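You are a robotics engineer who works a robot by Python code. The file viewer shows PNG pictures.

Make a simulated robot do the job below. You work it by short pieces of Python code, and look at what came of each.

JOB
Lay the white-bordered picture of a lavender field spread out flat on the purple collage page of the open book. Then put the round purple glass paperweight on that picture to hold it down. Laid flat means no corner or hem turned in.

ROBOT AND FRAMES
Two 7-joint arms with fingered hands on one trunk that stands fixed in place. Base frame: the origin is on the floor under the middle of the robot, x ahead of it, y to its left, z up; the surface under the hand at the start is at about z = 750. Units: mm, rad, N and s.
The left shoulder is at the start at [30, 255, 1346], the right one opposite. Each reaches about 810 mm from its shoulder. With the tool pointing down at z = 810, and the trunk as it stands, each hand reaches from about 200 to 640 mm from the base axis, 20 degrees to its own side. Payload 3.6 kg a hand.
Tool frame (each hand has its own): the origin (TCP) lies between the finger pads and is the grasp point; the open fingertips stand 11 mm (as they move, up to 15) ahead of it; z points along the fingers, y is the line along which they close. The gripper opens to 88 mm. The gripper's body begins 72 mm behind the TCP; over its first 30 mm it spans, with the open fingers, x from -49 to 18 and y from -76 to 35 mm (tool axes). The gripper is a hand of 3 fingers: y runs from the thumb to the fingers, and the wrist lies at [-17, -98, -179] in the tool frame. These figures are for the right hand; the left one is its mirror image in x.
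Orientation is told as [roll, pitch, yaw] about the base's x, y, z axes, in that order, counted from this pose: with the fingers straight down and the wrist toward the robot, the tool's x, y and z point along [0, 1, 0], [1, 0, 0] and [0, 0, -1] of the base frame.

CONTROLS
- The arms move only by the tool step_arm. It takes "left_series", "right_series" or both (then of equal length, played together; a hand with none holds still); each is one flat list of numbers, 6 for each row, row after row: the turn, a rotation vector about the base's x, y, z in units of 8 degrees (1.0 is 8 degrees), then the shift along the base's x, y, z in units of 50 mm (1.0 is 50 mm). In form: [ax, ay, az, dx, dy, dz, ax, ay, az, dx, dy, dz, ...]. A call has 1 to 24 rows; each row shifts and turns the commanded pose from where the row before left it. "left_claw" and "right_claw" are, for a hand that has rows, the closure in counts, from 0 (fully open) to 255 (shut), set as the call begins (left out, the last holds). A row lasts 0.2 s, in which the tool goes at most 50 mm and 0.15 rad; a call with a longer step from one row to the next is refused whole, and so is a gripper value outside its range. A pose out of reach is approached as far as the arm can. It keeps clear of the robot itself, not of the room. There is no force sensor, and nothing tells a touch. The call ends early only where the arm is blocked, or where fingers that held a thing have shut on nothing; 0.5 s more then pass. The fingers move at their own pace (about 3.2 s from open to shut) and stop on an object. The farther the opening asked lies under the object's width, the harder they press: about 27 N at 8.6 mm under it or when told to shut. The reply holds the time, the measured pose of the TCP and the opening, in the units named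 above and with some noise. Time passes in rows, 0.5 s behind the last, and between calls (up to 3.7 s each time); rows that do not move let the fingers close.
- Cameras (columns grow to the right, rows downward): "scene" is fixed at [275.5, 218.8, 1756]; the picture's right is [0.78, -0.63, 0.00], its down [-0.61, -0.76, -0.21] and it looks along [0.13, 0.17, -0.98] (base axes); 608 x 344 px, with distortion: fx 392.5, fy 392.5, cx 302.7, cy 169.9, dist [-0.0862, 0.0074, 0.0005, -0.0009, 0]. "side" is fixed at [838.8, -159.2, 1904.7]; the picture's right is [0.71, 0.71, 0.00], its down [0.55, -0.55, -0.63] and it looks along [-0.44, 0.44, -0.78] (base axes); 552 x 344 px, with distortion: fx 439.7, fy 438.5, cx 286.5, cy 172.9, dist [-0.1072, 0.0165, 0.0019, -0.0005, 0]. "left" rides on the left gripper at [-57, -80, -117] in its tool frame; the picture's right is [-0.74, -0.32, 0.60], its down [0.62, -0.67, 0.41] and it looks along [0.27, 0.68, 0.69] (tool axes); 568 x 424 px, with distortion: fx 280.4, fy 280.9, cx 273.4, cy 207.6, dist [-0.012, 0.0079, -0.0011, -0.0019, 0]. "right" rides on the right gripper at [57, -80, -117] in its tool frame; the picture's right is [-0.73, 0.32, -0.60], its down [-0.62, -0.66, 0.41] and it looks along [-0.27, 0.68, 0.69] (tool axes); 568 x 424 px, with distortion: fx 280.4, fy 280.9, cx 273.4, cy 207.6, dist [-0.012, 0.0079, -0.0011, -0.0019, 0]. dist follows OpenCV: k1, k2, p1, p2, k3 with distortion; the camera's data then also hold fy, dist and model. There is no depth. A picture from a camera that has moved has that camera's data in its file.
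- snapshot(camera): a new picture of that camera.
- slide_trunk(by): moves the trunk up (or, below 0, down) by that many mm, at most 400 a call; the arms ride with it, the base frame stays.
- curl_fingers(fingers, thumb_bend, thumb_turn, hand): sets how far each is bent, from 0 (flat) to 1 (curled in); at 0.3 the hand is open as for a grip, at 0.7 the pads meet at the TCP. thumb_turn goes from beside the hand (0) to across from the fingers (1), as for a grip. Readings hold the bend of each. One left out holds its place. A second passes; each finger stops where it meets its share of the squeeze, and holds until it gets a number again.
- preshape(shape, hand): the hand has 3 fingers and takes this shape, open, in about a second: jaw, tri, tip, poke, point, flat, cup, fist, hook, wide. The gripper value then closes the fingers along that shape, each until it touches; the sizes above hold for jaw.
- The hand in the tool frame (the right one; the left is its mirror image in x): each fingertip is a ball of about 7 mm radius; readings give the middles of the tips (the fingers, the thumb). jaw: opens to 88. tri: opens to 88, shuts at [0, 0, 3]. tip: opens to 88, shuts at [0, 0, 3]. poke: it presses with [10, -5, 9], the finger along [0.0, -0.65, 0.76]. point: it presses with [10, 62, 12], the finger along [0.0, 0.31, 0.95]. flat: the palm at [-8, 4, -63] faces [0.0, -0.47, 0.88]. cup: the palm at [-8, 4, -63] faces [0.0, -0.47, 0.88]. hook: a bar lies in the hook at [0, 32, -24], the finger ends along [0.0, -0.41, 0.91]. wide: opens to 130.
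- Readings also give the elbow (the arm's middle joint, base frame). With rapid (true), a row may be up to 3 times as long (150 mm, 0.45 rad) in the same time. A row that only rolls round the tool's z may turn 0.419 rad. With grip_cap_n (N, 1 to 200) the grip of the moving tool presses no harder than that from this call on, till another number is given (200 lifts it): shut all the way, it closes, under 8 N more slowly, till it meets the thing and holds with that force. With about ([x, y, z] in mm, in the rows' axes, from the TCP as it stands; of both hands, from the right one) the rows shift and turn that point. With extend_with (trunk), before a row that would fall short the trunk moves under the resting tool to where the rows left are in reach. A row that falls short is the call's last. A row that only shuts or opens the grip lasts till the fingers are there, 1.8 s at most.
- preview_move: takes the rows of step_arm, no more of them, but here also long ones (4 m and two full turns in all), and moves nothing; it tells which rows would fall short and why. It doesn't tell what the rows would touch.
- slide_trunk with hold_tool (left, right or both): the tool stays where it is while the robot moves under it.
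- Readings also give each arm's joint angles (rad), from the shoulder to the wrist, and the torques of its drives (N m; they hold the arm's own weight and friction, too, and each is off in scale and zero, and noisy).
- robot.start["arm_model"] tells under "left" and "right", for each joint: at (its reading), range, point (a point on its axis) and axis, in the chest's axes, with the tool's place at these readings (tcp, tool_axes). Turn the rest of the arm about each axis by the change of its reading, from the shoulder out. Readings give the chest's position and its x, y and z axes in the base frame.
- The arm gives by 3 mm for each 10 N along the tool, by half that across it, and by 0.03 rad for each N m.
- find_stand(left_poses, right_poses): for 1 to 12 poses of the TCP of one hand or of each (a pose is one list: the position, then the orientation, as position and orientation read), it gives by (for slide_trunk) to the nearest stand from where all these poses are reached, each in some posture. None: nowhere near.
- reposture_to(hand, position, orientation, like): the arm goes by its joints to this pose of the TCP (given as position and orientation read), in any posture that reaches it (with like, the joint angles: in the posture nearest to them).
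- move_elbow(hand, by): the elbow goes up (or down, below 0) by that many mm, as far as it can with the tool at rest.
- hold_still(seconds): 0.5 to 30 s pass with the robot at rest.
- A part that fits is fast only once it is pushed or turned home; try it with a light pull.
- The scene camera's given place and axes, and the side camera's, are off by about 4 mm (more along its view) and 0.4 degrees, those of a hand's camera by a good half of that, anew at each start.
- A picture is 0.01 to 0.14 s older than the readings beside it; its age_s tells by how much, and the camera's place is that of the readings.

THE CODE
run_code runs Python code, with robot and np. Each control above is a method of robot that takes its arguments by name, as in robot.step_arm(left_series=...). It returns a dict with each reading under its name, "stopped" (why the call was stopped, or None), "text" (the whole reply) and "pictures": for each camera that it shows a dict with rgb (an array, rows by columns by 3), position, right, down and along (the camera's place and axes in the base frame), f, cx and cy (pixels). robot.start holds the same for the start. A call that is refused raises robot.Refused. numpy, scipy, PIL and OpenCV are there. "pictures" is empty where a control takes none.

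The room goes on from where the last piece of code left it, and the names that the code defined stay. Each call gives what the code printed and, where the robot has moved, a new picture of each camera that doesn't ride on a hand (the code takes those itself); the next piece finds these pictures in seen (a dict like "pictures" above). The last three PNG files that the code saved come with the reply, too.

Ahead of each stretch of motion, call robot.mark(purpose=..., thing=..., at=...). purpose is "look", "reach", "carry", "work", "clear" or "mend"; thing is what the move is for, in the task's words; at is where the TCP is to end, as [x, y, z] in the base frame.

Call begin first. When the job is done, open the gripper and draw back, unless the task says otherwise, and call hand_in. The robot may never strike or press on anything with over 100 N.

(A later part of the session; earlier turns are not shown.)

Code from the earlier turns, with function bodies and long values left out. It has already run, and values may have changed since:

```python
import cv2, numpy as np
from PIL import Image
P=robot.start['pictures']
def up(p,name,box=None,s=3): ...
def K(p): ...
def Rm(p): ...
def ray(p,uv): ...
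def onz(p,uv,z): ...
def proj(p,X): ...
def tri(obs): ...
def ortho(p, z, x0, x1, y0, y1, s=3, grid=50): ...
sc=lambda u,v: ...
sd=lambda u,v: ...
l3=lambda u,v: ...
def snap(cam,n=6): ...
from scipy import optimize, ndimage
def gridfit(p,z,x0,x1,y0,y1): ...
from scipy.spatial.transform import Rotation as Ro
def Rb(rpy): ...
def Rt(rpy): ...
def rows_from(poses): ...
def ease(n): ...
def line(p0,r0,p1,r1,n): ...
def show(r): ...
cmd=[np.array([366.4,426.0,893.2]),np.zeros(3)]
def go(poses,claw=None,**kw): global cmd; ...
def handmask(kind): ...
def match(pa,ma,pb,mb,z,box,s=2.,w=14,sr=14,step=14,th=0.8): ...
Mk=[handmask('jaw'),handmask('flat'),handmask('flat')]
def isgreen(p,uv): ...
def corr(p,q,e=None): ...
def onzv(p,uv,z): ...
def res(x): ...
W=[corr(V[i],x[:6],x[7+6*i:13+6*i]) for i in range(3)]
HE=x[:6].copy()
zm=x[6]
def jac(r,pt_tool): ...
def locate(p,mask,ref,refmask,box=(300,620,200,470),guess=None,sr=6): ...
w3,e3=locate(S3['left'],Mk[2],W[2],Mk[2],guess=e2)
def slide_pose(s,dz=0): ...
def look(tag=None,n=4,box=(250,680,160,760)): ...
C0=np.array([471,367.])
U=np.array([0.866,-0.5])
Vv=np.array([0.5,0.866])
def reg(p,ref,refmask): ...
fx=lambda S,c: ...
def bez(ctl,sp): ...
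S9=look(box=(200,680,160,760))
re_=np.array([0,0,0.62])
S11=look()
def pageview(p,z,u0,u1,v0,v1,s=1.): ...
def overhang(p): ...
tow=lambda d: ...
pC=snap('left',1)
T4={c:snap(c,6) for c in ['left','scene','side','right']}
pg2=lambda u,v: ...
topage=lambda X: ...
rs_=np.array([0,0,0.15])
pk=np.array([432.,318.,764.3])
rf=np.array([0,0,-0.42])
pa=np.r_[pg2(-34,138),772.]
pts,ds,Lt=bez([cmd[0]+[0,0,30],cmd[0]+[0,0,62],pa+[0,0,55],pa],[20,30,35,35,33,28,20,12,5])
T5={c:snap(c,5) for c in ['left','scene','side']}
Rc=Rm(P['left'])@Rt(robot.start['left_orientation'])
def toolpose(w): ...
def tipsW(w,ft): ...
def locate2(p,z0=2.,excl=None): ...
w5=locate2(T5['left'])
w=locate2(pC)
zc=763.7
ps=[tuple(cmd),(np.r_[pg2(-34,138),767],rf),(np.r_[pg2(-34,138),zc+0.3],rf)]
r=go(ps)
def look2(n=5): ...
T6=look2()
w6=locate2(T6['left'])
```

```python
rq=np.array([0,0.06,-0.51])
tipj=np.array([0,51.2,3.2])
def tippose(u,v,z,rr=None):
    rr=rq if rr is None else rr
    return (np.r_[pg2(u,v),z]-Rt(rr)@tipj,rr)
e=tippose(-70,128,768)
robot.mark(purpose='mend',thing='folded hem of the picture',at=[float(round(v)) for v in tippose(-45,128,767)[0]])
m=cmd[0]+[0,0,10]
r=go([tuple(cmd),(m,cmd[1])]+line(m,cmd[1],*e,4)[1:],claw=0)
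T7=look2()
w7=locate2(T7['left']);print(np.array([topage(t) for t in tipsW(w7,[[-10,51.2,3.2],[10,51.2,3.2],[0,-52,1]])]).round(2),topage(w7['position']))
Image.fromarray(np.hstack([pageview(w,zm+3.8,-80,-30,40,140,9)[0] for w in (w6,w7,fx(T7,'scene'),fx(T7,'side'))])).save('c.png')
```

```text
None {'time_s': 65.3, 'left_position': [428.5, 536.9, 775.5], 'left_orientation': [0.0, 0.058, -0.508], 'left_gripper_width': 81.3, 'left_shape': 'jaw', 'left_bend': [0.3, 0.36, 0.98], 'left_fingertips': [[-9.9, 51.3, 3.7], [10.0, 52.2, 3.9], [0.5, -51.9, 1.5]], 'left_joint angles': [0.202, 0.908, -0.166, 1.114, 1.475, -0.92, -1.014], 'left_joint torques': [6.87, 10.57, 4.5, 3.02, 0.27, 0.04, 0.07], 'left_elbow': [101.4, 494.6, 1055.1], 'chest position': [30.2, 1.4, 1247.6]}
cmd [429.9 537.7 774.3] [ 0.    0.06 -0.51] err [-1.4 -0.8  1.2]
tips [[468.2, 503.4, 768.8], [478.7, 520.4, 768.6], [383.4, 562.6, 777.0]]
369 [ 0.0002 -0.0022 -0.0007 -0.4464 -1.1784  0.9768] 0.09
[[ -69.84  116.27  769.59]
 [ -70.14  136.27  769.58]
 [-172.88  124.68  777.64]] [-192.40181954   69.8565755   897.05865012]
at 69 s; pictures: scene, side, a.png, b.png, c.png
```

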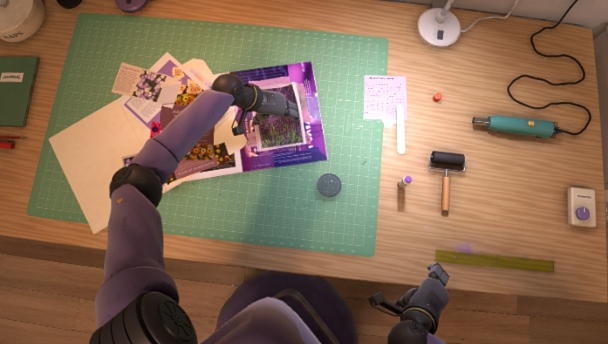

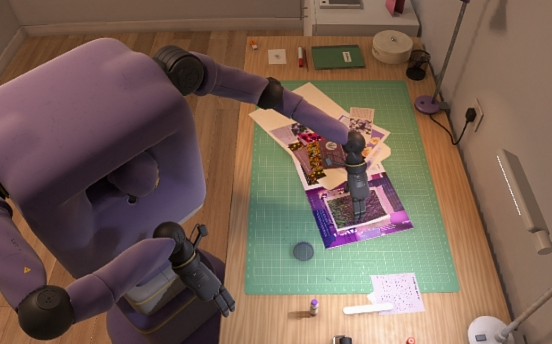

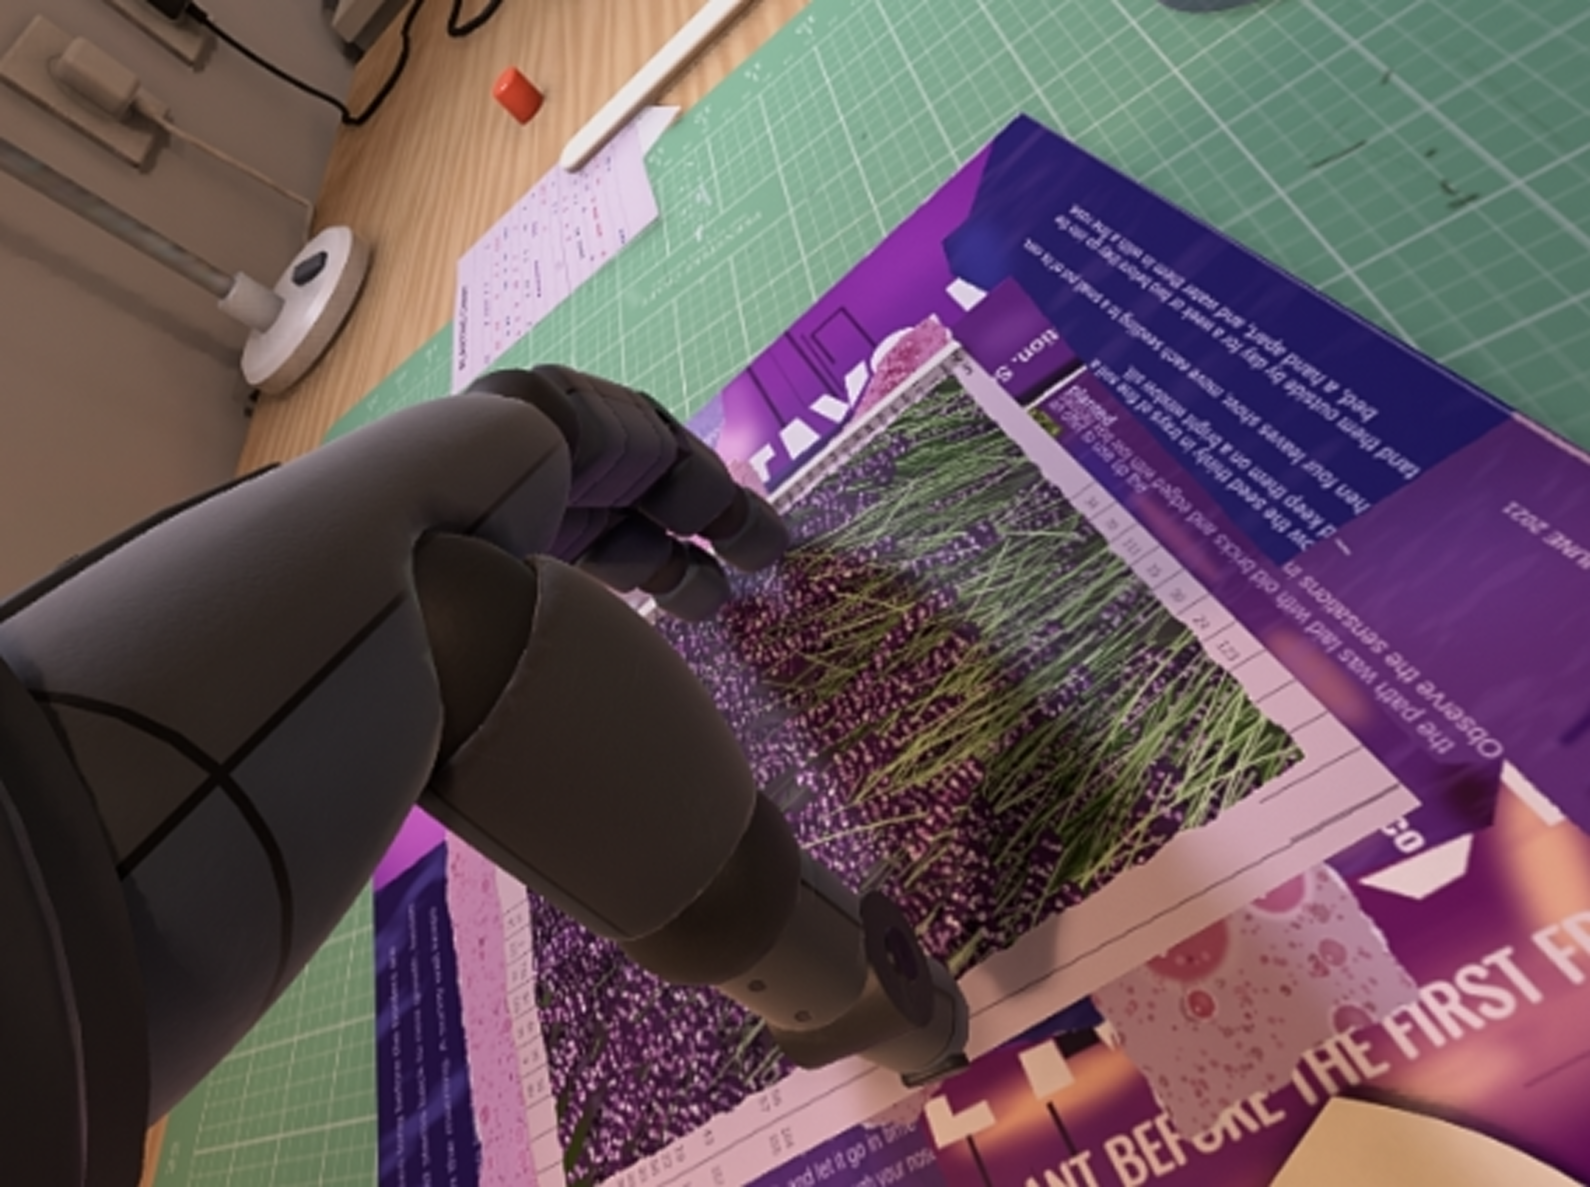

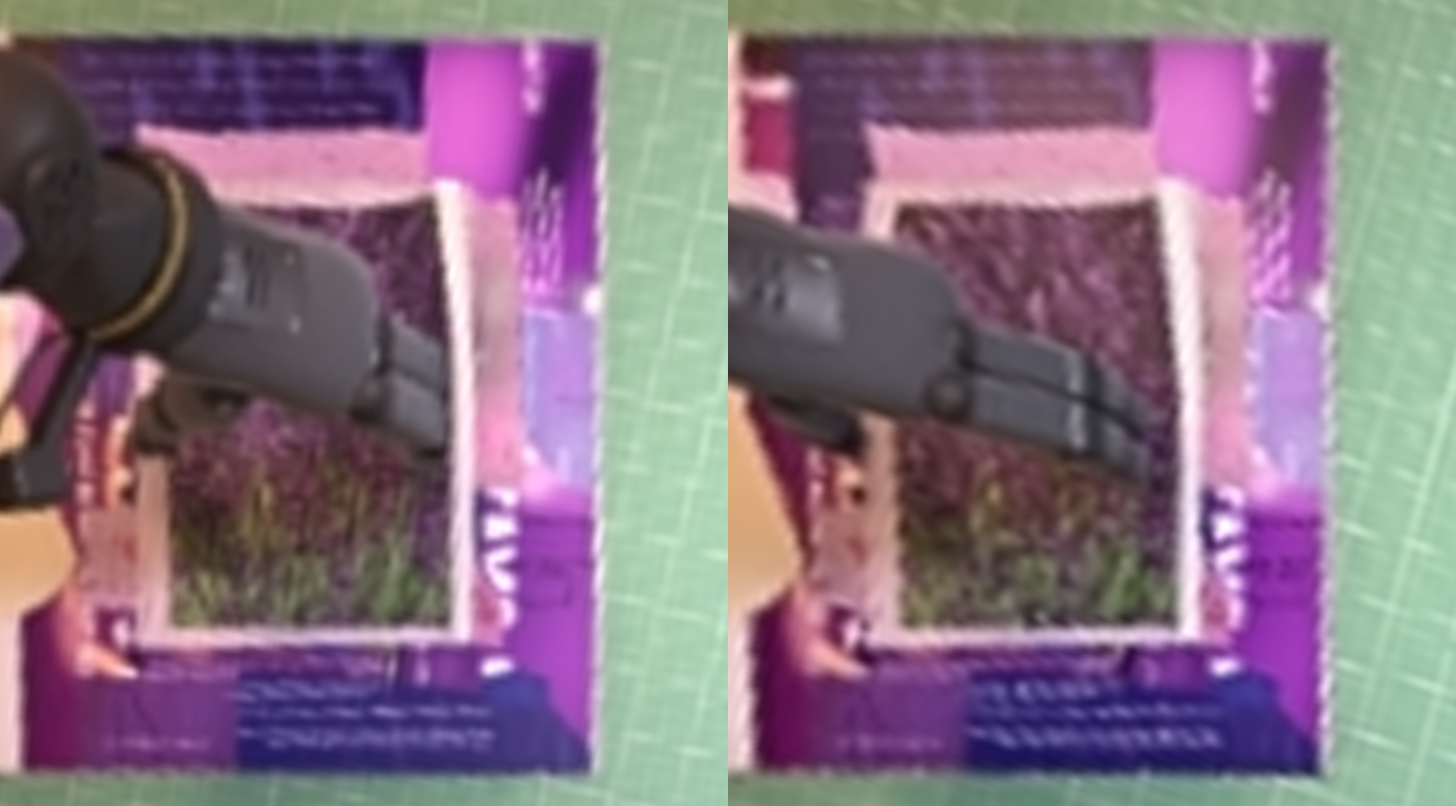

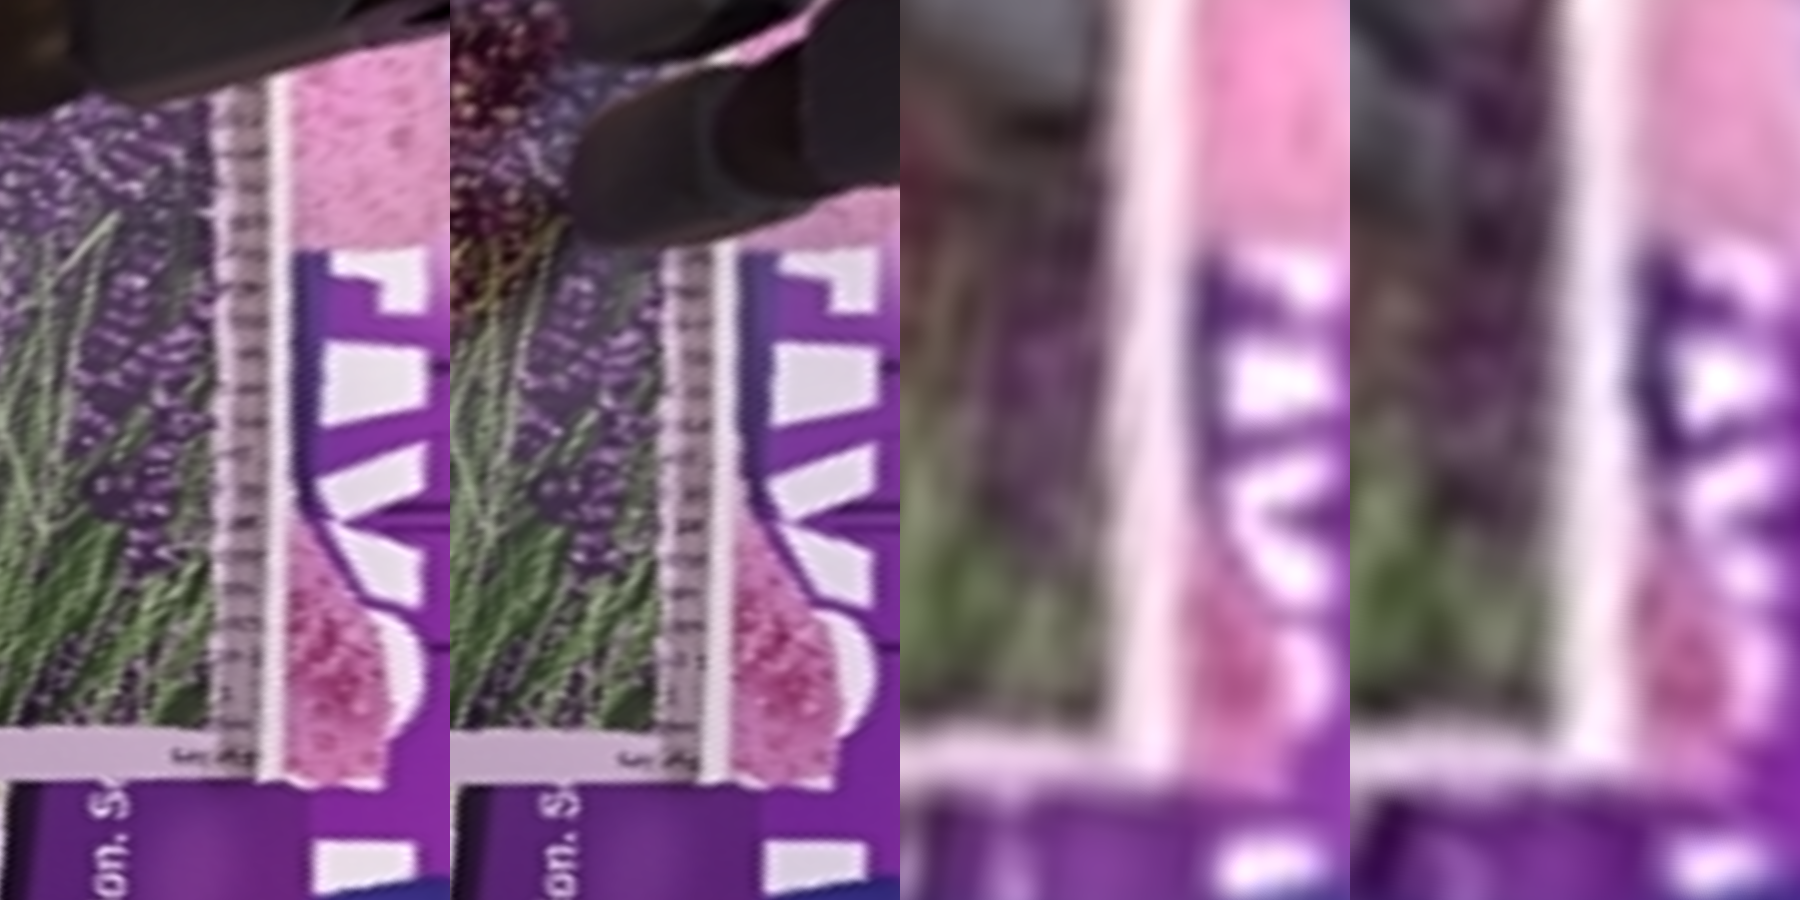

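```python
robot.mark(purpose='mend',thing='folded hem of the picture',at=[float(round(v)) for v in tippose(-41,190,767.5)[0]])
way=[(-71,139,768),(-73,161,767.5),(-74,182,766),(-73,190,763.5),(-70,190,762.3),(-66,190,762.3),(-62,190,764),(-58,190,766),(-53,190,767.3),(-47,190,767.5),(-41,190,767.5)]
ps=[tuple(cmd)]+[tippose(*w) for w in way]
pv=robot.preview_move(left_series=rows_from(ps))['text'];print(pv)
assert pv.startswith('every row')
r=go(ps)
T8=look2()
w8=locate2(T8['left']);print(np.array([topage(t) for t in tipsW(w8,[[-10,51.2,3.2],[10,51.2,3.2],[0,-52,1]])]).round(2),topage(w8['position']))
```

```text
every row is in reach
left fingertips at the last pose, as now bent (base frame): [[525.0, 543.0, 767.0], [535.0, 560.0, 767.0], [440.0, 602.0, 777.0]]
None {'time_s': 73.4, 'left_position': [485.3, 577.7, 772.2], 'left_orientation': [0.0, 0.058, -0.508], 'left_gripper_width': 81.3, 'left_shape': 'jaw', 'left_bend': [0.3, 0.36, 0.97], 'left_fingertips': [[-9.9, 50.9, 4.0], [10.0, 51.0, 3.8], [0.5, -51.9, 1.5]], 'left_joint angles': [0.721, 0.754, -0.255, 0.433, 1.428, -1.037, -1.398], 'left_joint torques': [9.84, 8.3, 2.45, 3.26, 0.48, -0.08, 0.03], 'left_elbow': [209.9, 462.7, 1077.4], 'chest position': [30.6, 1.4, 1247.6]}
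cmd [486.1 576.9 773.8] [ 0.    0.06 -0.51] err [-0.8  0.8 -1.6]
tips [[524.7, 544.4, 765.3], [534.5, 561.8, 765.5], [440.2, 603.4, 773.7]]
175 [-0.0005 -0.003  -0.0005 -0.9227 -1.4849 -0.0427] 0.11
[[ -41.11  177.85  768.54]
 [ -41.42  197.85  768.54]
 [-144.16  186.25  776.55]] [-163.74533035  131.42685994  895.95893955]
at 78 s; pictures: scene, side, a.png, b.png
```

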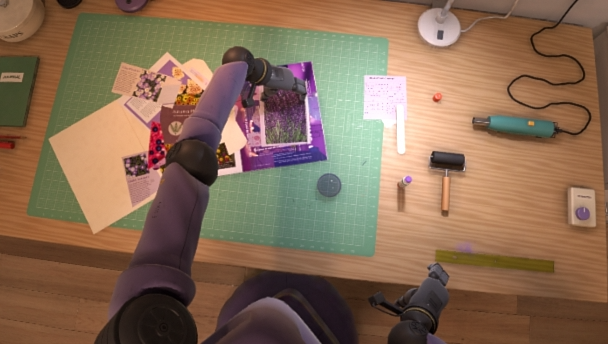

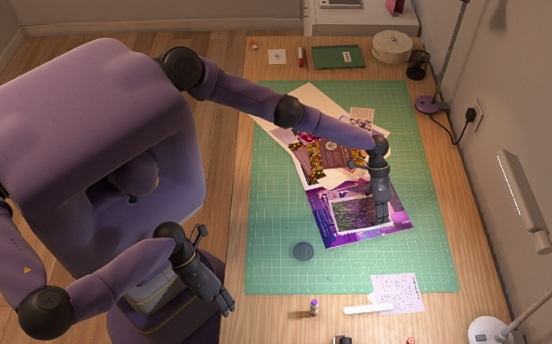

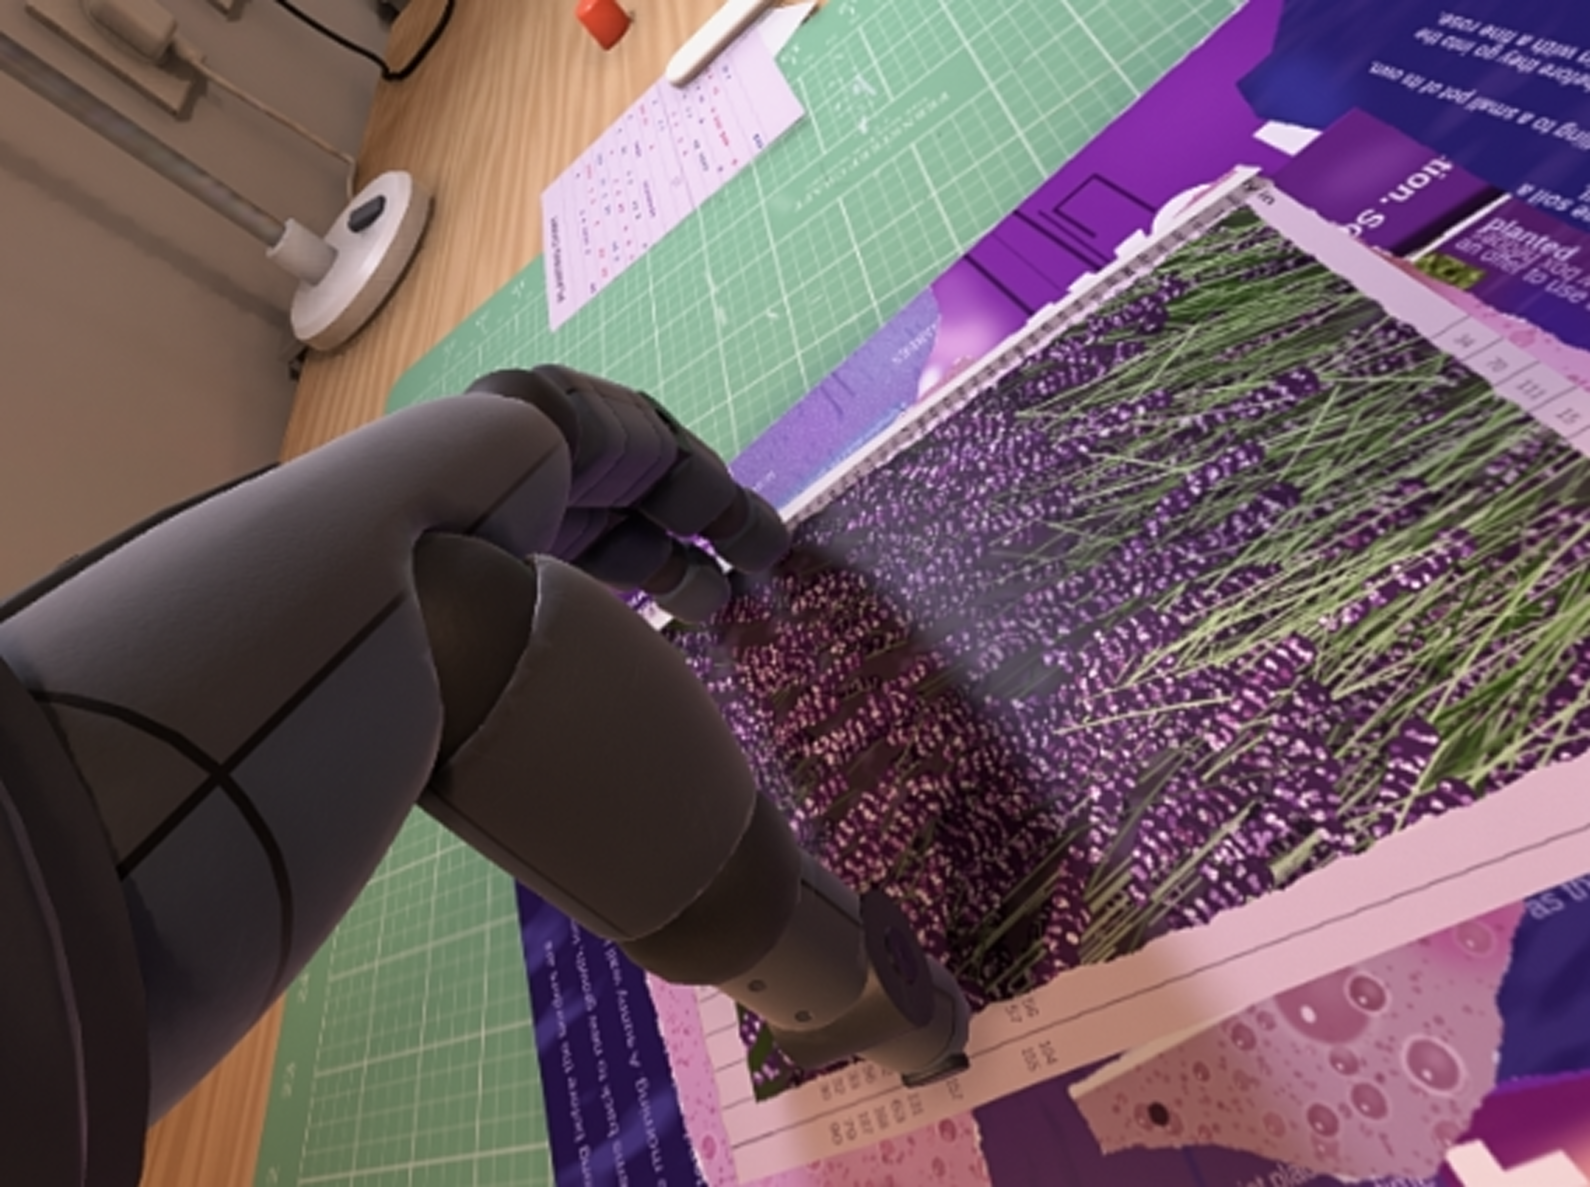

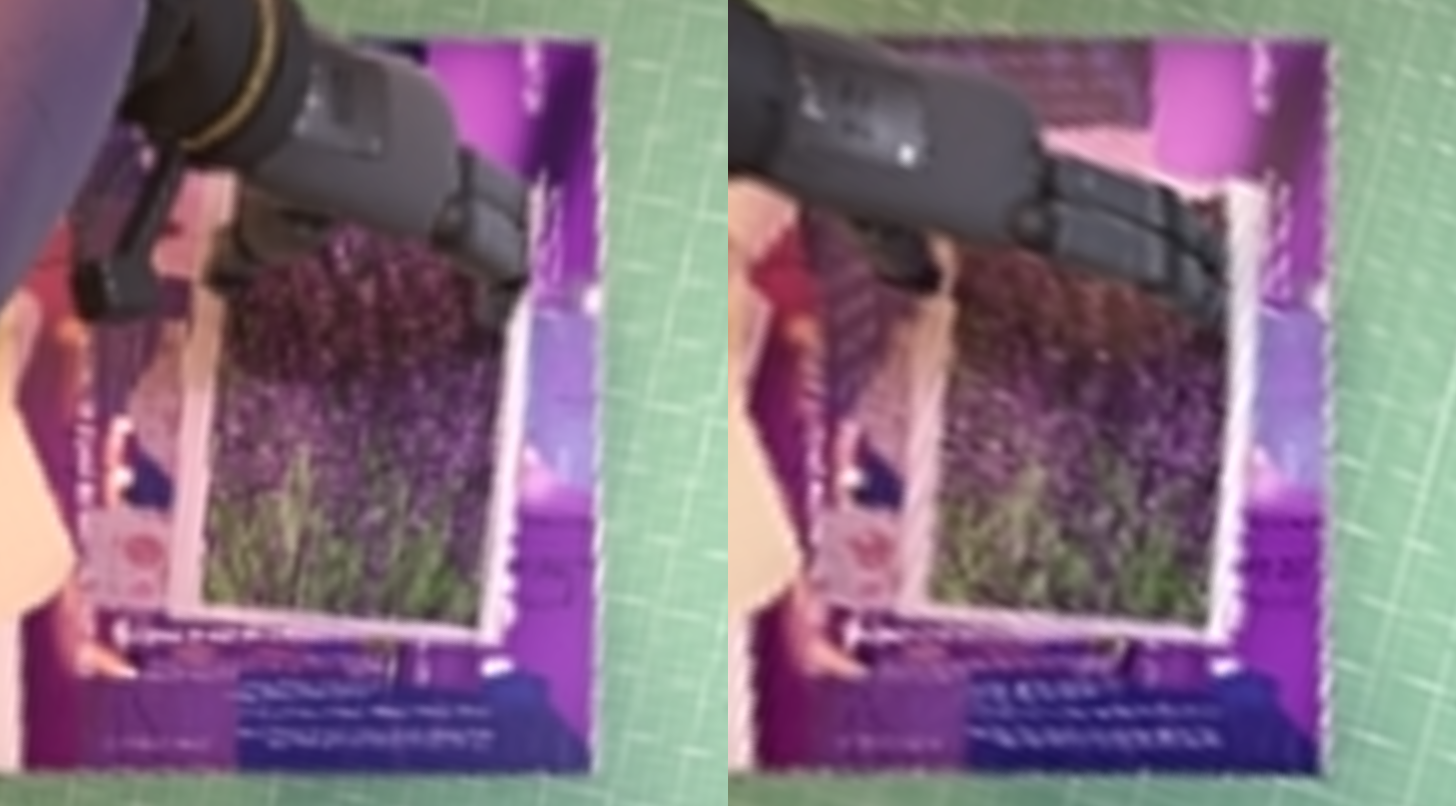

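```python
T8={c:snap(c,10) for c in ['left','scene','side']}
w8=locate2(T8['left'])
up(T8['left'],'a.png',(215,140,365,245),11)
# texture reference: the picture lying on the mat at the start
refim=ortho(W[2],zm+0.4,320,570,190,430,s=4,grid=0)
sift=cv2.SIFT_create(contrastThreshold=0.02)
kr,dr=sift.detectAndCompute(cv2.cvtColor(refim,cv2.COLOR_RGB2GRAY),None)
a47=np.radians(47.3);SV=np.array([np.cos(a47),np.sin(a47)]);SU=np.array([SV[1],-SV[0]])
xy=np.array([[570-k.pt[1]/4,430-k.pt[0]/4] for k in kr])-[331,286];sl=np.c_[xy@SU,xy@SV]
keep=(sl[:,0]>3)&(sl[:,0]<122)&(sl[:,1]>3)&(sl[:,1]<173)&~((sl[:,0]<70)&(sl[:,1]>125));sl=sl[keep];dr=dr[keep]
def sheetpose(w,verbose=True):
    im,us,vs=pageview(w,zm+3.8,-220,30,10,280,4)
    k,d=sift.detectAndCompute(cv2.cvtColor(im,cv2.COLOR_RGB2GRAY),None)
    ms=[a for a,b in cv2.BFMatcher().knnMatch(dr,d,k=2) if a.distance<0.78*b.distance]
    A=sl[[m.queryIdx for m in ms]];B=np.array([[-220+k[m.trainIdx].pt[0]/4,280-k[m.trainIdx].pt[1]/4] for m in ms])
    M,inl=cv2.estimateAffinePartial2D(A,B,ransacReprojThreshold=0.6);inl=inl.ravel()>0
    ang=np.arctan2(M[1,0],M[0,0]);c=M@[66,89,1]
    if verbose: print('n',inl.sum(),'centre',c.round(2),'deg',np.degrees(ang).round(2),'scale',np.hypot(M[0,0],M[1,0]).round(4))
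    return c,ang,M,A,B,im
c,ang,M,A,B,im=sheetpose(w8)
cam=topage(w8['position']);Bp=A@M[:,:2].T+M[:,2]
im=cv2.resize(im,None,fx=1.3,fy=1.3)
for b,bp in zip(B,Bp):
    d=bp-cam[:2];n=np.linalg.norm(d);h=(b-bp)@d/n*(cam[2]-757)/n
    if abs(h)<10 and n>70: cv2.putText(im,'%.0f'%h,(int((b[0]+220)*5.2),int((280-b[1])*5.2)),0,0.45,(0,255,255),1)
Image.fromarray(im).save('b.png')
Image.fromarray(np.hstack([pageview(w,zm+3.8,-75,0,40,245,6)[0] for w in (w8,fx(T8,'scene'),fx(T8,'side'))])).save('c.png')
```

```text
177 [-0.0008 -0.0026 -0.0008 -0.8688 -1.3494 -0.0462] 0.11
n 2367 centre [-91.97 145.33] deg -5.86 scale 0.9975
at 88 s; pictures: a.png, b.png, c.png
```

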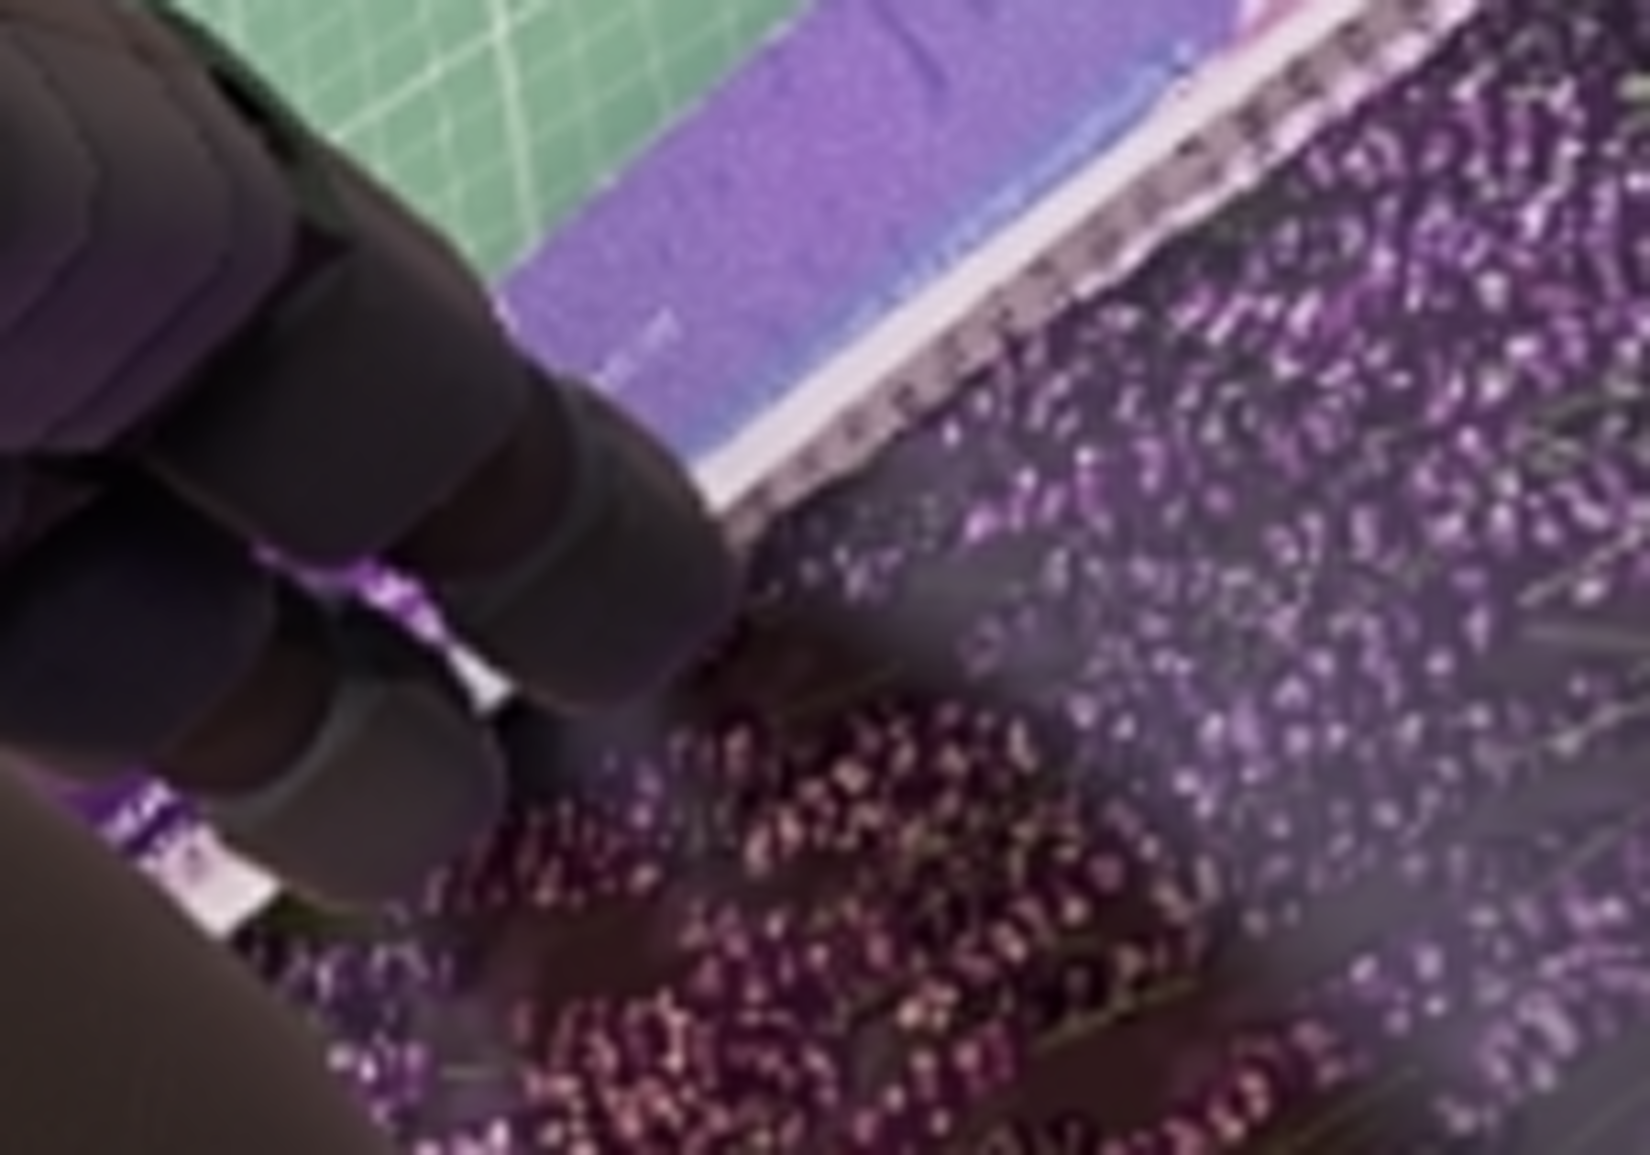

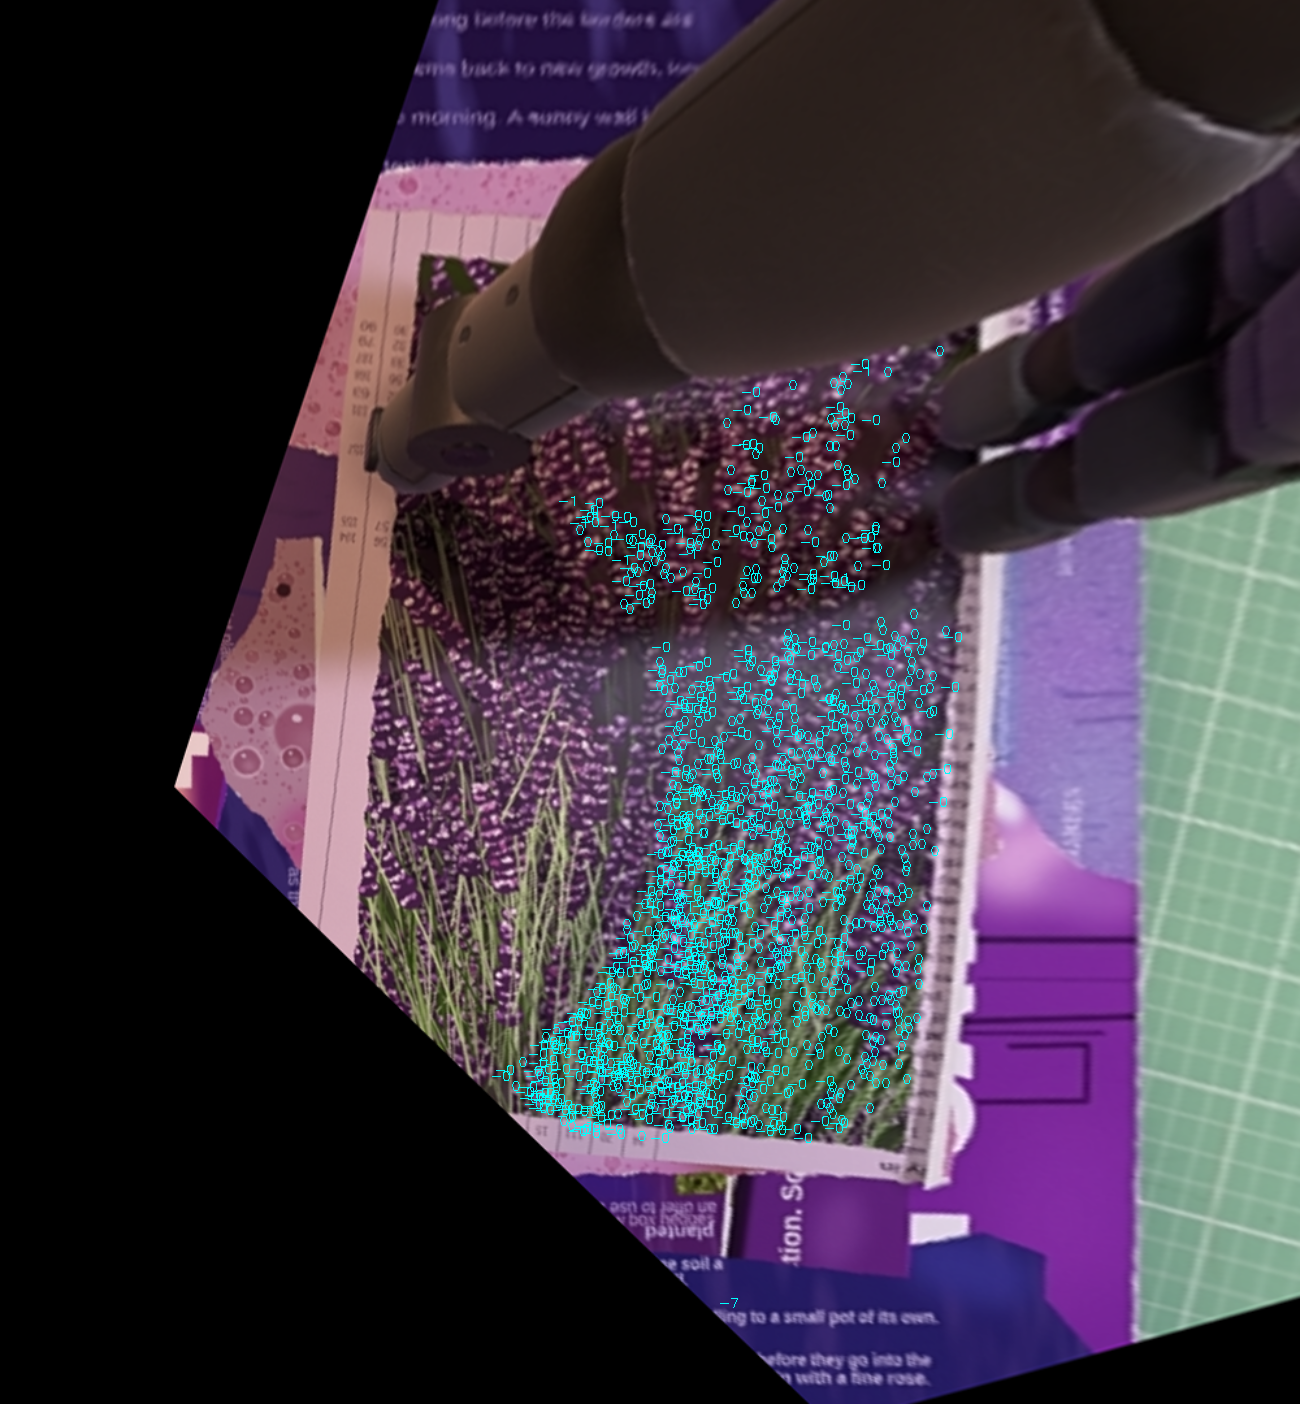

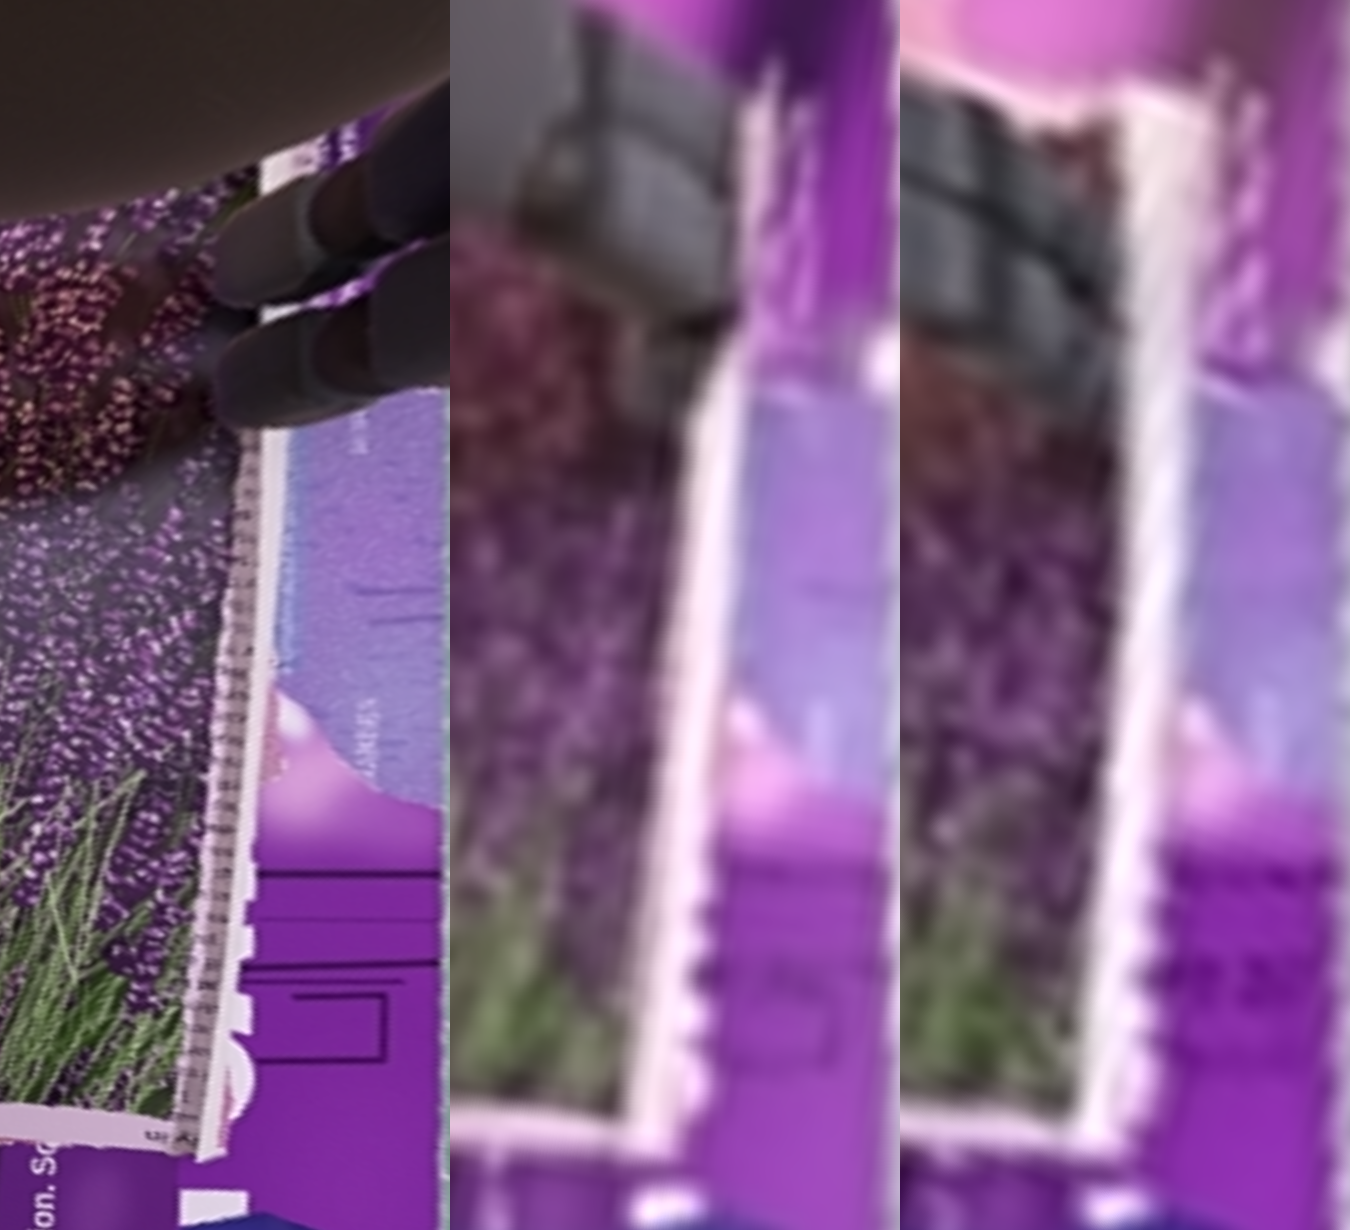

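```python
def sheetview(w,z,M,u0,u1,v0,v1,s):
    us=u0+np.arange(int((u1-u0)*s))/s; vs=v1-np.arange(int((v1-v0)*s))/s
    VV,UU=np.meshgrid(vs,us,indexing='ij');Q=np.c_[UU.ravel(),VV.ravel()]@M[:,:2].T+M[:,2]
    XY=C0+Q[:,:1]*U+Q[:,1:]*Vv
    uv=proj(w,np.c_[XY,np.full(len(XY),z)]).reshape(UU.shape+(2,)).astype(np.float32)
    im=cv2.remap(w['rgb'],uv[...,0],uv[...,1],cv2.INTER_CUBIC)
    for u in range(int(np.ceil(u0/10))*10,int(u1),10):
        x_=int((u-u0)*s);cv2.putText(im,str(u),(x_-14,14),0,0.45,(255,255,0),1)
        for y_ in range(20,im.shape[0],60): cv2.line(im,(x_,y_),(x_,y_+8),(255,255,0),1)
    return im
w11=locate2(S11['left']);M11=sheetpose(w11)[2]
w4=locate2(T4['left']);M4=sheetpose(w4)[2]
M7=sheetpose(w7)[2];M8=M
Image.fromarray(np.hstack([sheetview(w11,zm+3.8,M11,105,150,-10,190,6),sheetview(w7,zm+3.8,M7,105,150,-10,190,6),sheetview(w8,zm+3.8,M8,105,150,-10,190,6),sheetview(fx(T7,'scene'),zm+3.8,M7,105,150,-10,190,6),sheetview(w7,zm+3.8,M7,-15,25,-10,190,6)])).save('a.png')
Mi=cv2.invertAffineTransform(M8);print(Mi@[-41.4,197.85,1],Mi@[-41.1,177.85,1])
```

```text
85 [ 0.002   0.0016 -0.0006 -0.2856 -1.7029  1.0009] 0.2
n 2054 centre [-101.28  140.6 ] deg -0.01 scale 0.9983
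137 [ 0.0006  0.0018  0.0021 -0.963  -0.5466  1.2774] 0.1
n 2212 centre [-26.62 142.96] deg 1.22 scale 0.9974
n 1542 centre [-110.87  140.69] deg -0.37 scale 0.9984
[111.05566543 146.56332818] [113.40368658 126.64813822]
at 88 s; pictures: a.png
```

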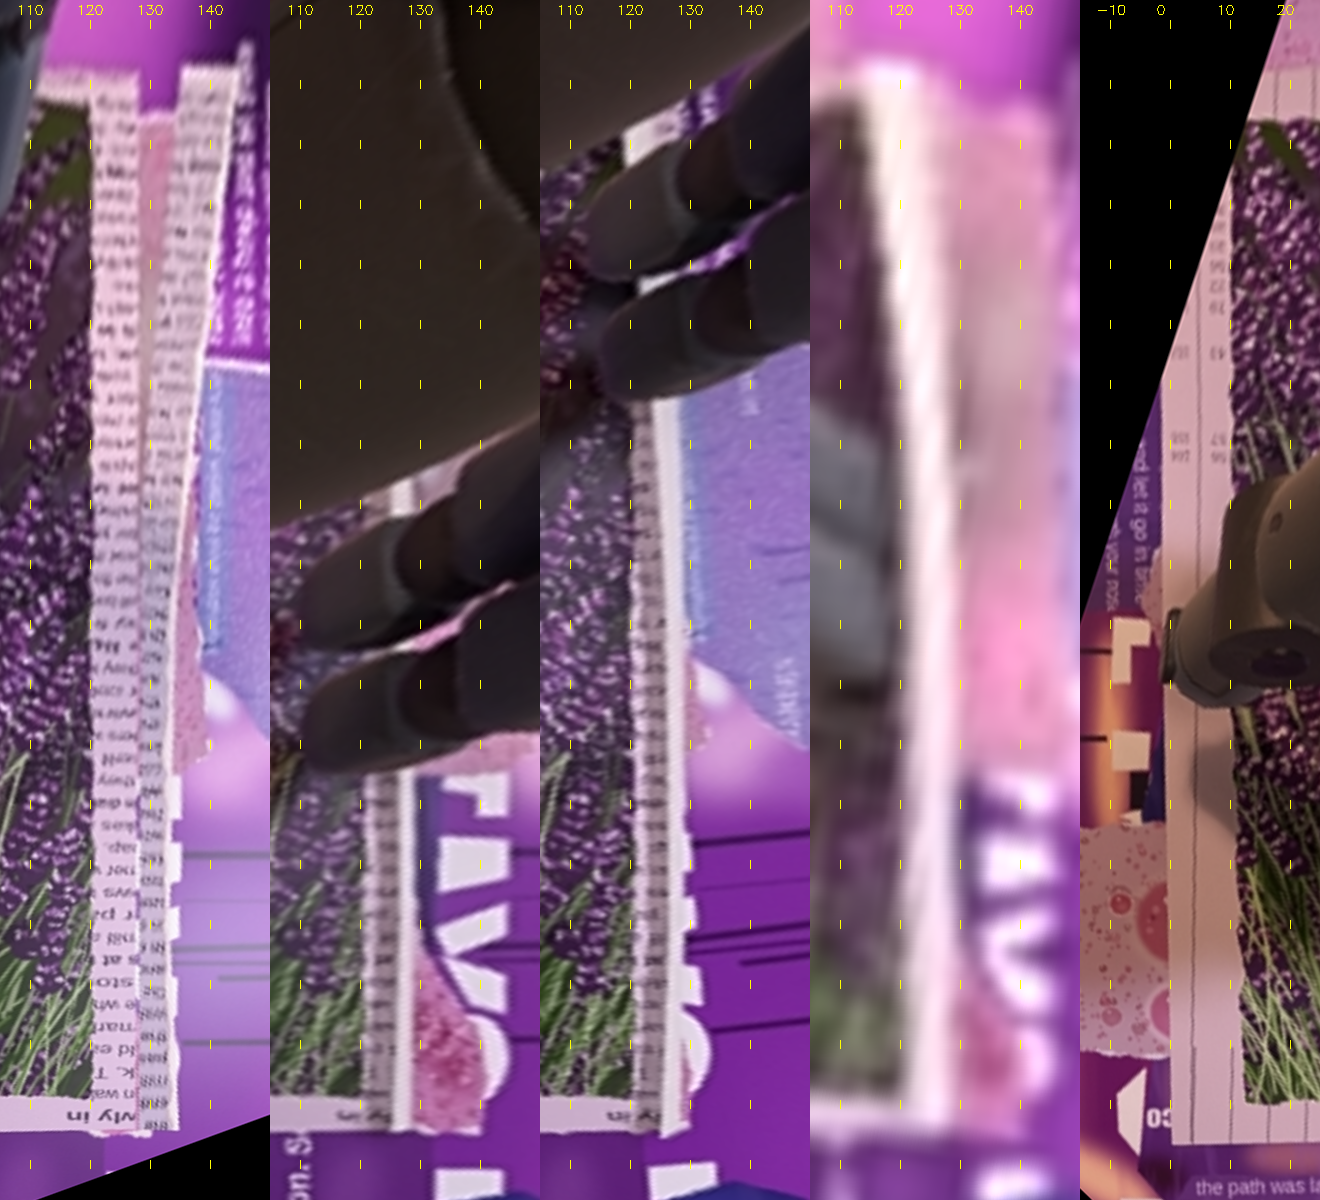

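```python
rq=np.array([0,0.03,-0.615])
q=M8@[99,90,1];print(q)
robot.mark(purpose='mend',thing='folded hem of the picture',at=[float(round(v)) for v in tippose(q[0],q[1],762)[0]])
e=tippose(q[0],q[1],767.)
m=cmd[0]+np.r_[-3*U,4]
ps=[tuple(cmd),(m,cmd[1])]+line(m,cmd[1],*e,4)[1:]
pv=robot.preview_move(left_series=rows_from(ps))['text'];assert pv.startswith('every row'),pv
r=go(ps)
r=robot.curl_fingers(fingers=0.3,thumb_bend=0.6,thumb_turn=1.0,hand='left');show(r)
def look3(n=4):
    T=look2(n);w=locate2(T['left']);M=sheetpose(w)[2];Mi=cv2.invertAffineTransform(M)
    tp=np.array([topage(t) for t in tipsW(w,r['left_fingertips'])])
    print('tips in sheet frame',np.c_[tp[:,:2]@Mi[:,:2].T+Mi[:,2],tp[:,2]].round(2).tolist(),'TCP',toolpose(w)[0].round(2))
    A=np.hstack([sheetview(x_,zm+3.8,M,90,160,-10,190,5) for x_ in (w,fx(T,'scene'),fx(T,'side'))])
    B=cv2.resize(T['left']['rgb'][70:270,220:390],None,fx=5,fy=5,interpolation=cv2.INTER_CUBIC)
    Image.fromarray(np.hstack([A,B])).save('c.png')
    return T,w,M
T9,w9,M9=look3()
```

```text
[-59.12720754 142.95424419]
None {'time_s': 90.0, 'left_position': [447.3, 549.0, 772.7], 'left_orientation': [0.002, 0.029, -0.612], 'left_gripper_width': 81.3, 'left_shape': 'jaw', 'left_bend': [0.3, 0.36, 0.97], 'left_fingertips': [[-9.9, 50.9, 4.0], [10.0, 51.0, 3.8], [0.5, -51.9, 1.5]], 'left_joint angles': [0.375, 0.841, -0.171, 0.881, 1.506, -1.035, -1.274], 'left_joint torques': [8.34, 9.29, 3.84, 2.74, 0.51, -0.09, -0.02], 'left_elbow': [138.5, 482.5, 1056.3], 'chest position': [30.3, 1.4, 1247.6]}
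cmd [449.6 549.8 771.7] [ 0.     0.03  -0.615] err [-2.3 -0.8  1. ]
tips [[483.2, 511.7, 767.2], [494.7, 528.0, 767.4], [405.1, 579.2, 772.7]]
None {'time_s': 92.1, 'left_position': [448.8, 549.1, 771.9], 'left_orientation': [0.0, 0.029, -0.612], 'left_gripper_width': 56.3, 'left_shape': 'fingers', 'left_bend': [0.3, 0.49, 1.0], 'left_fingertips': [[-9.9, 50.9, 4.0], [10.0, 51.0, 3.8], [0.1, -18.6, 3.3]], 'left_joint angles': [0.386, 0.836, -0.173, 0.866, 1.504, -1.037, -1.285], 'left_joint torques': [7.35, 9.91, 3.96, 3.36, 0.44, 0.05, 0.06], 'left_elbow': [140.5, 483.0, 1054.2], 'chest position': [30.4, 1.4, 1247.6]}
335 [ 0.0015 -0.0019  0.0001 -0.0784 -0.379   0.4012] 0.1
n 1603 centre [-92.06 145.29] deg -5.84 scale 0.998
tips in sheet frame [[99.14, 78.44, 767.47], [98.96, 98.37, 767.67], [29.4, 87.45, 770.12]] TCP [448.66 548.19 772.89]
at 92 s; pictures: scene, side, a.png, b.png, c.png
```

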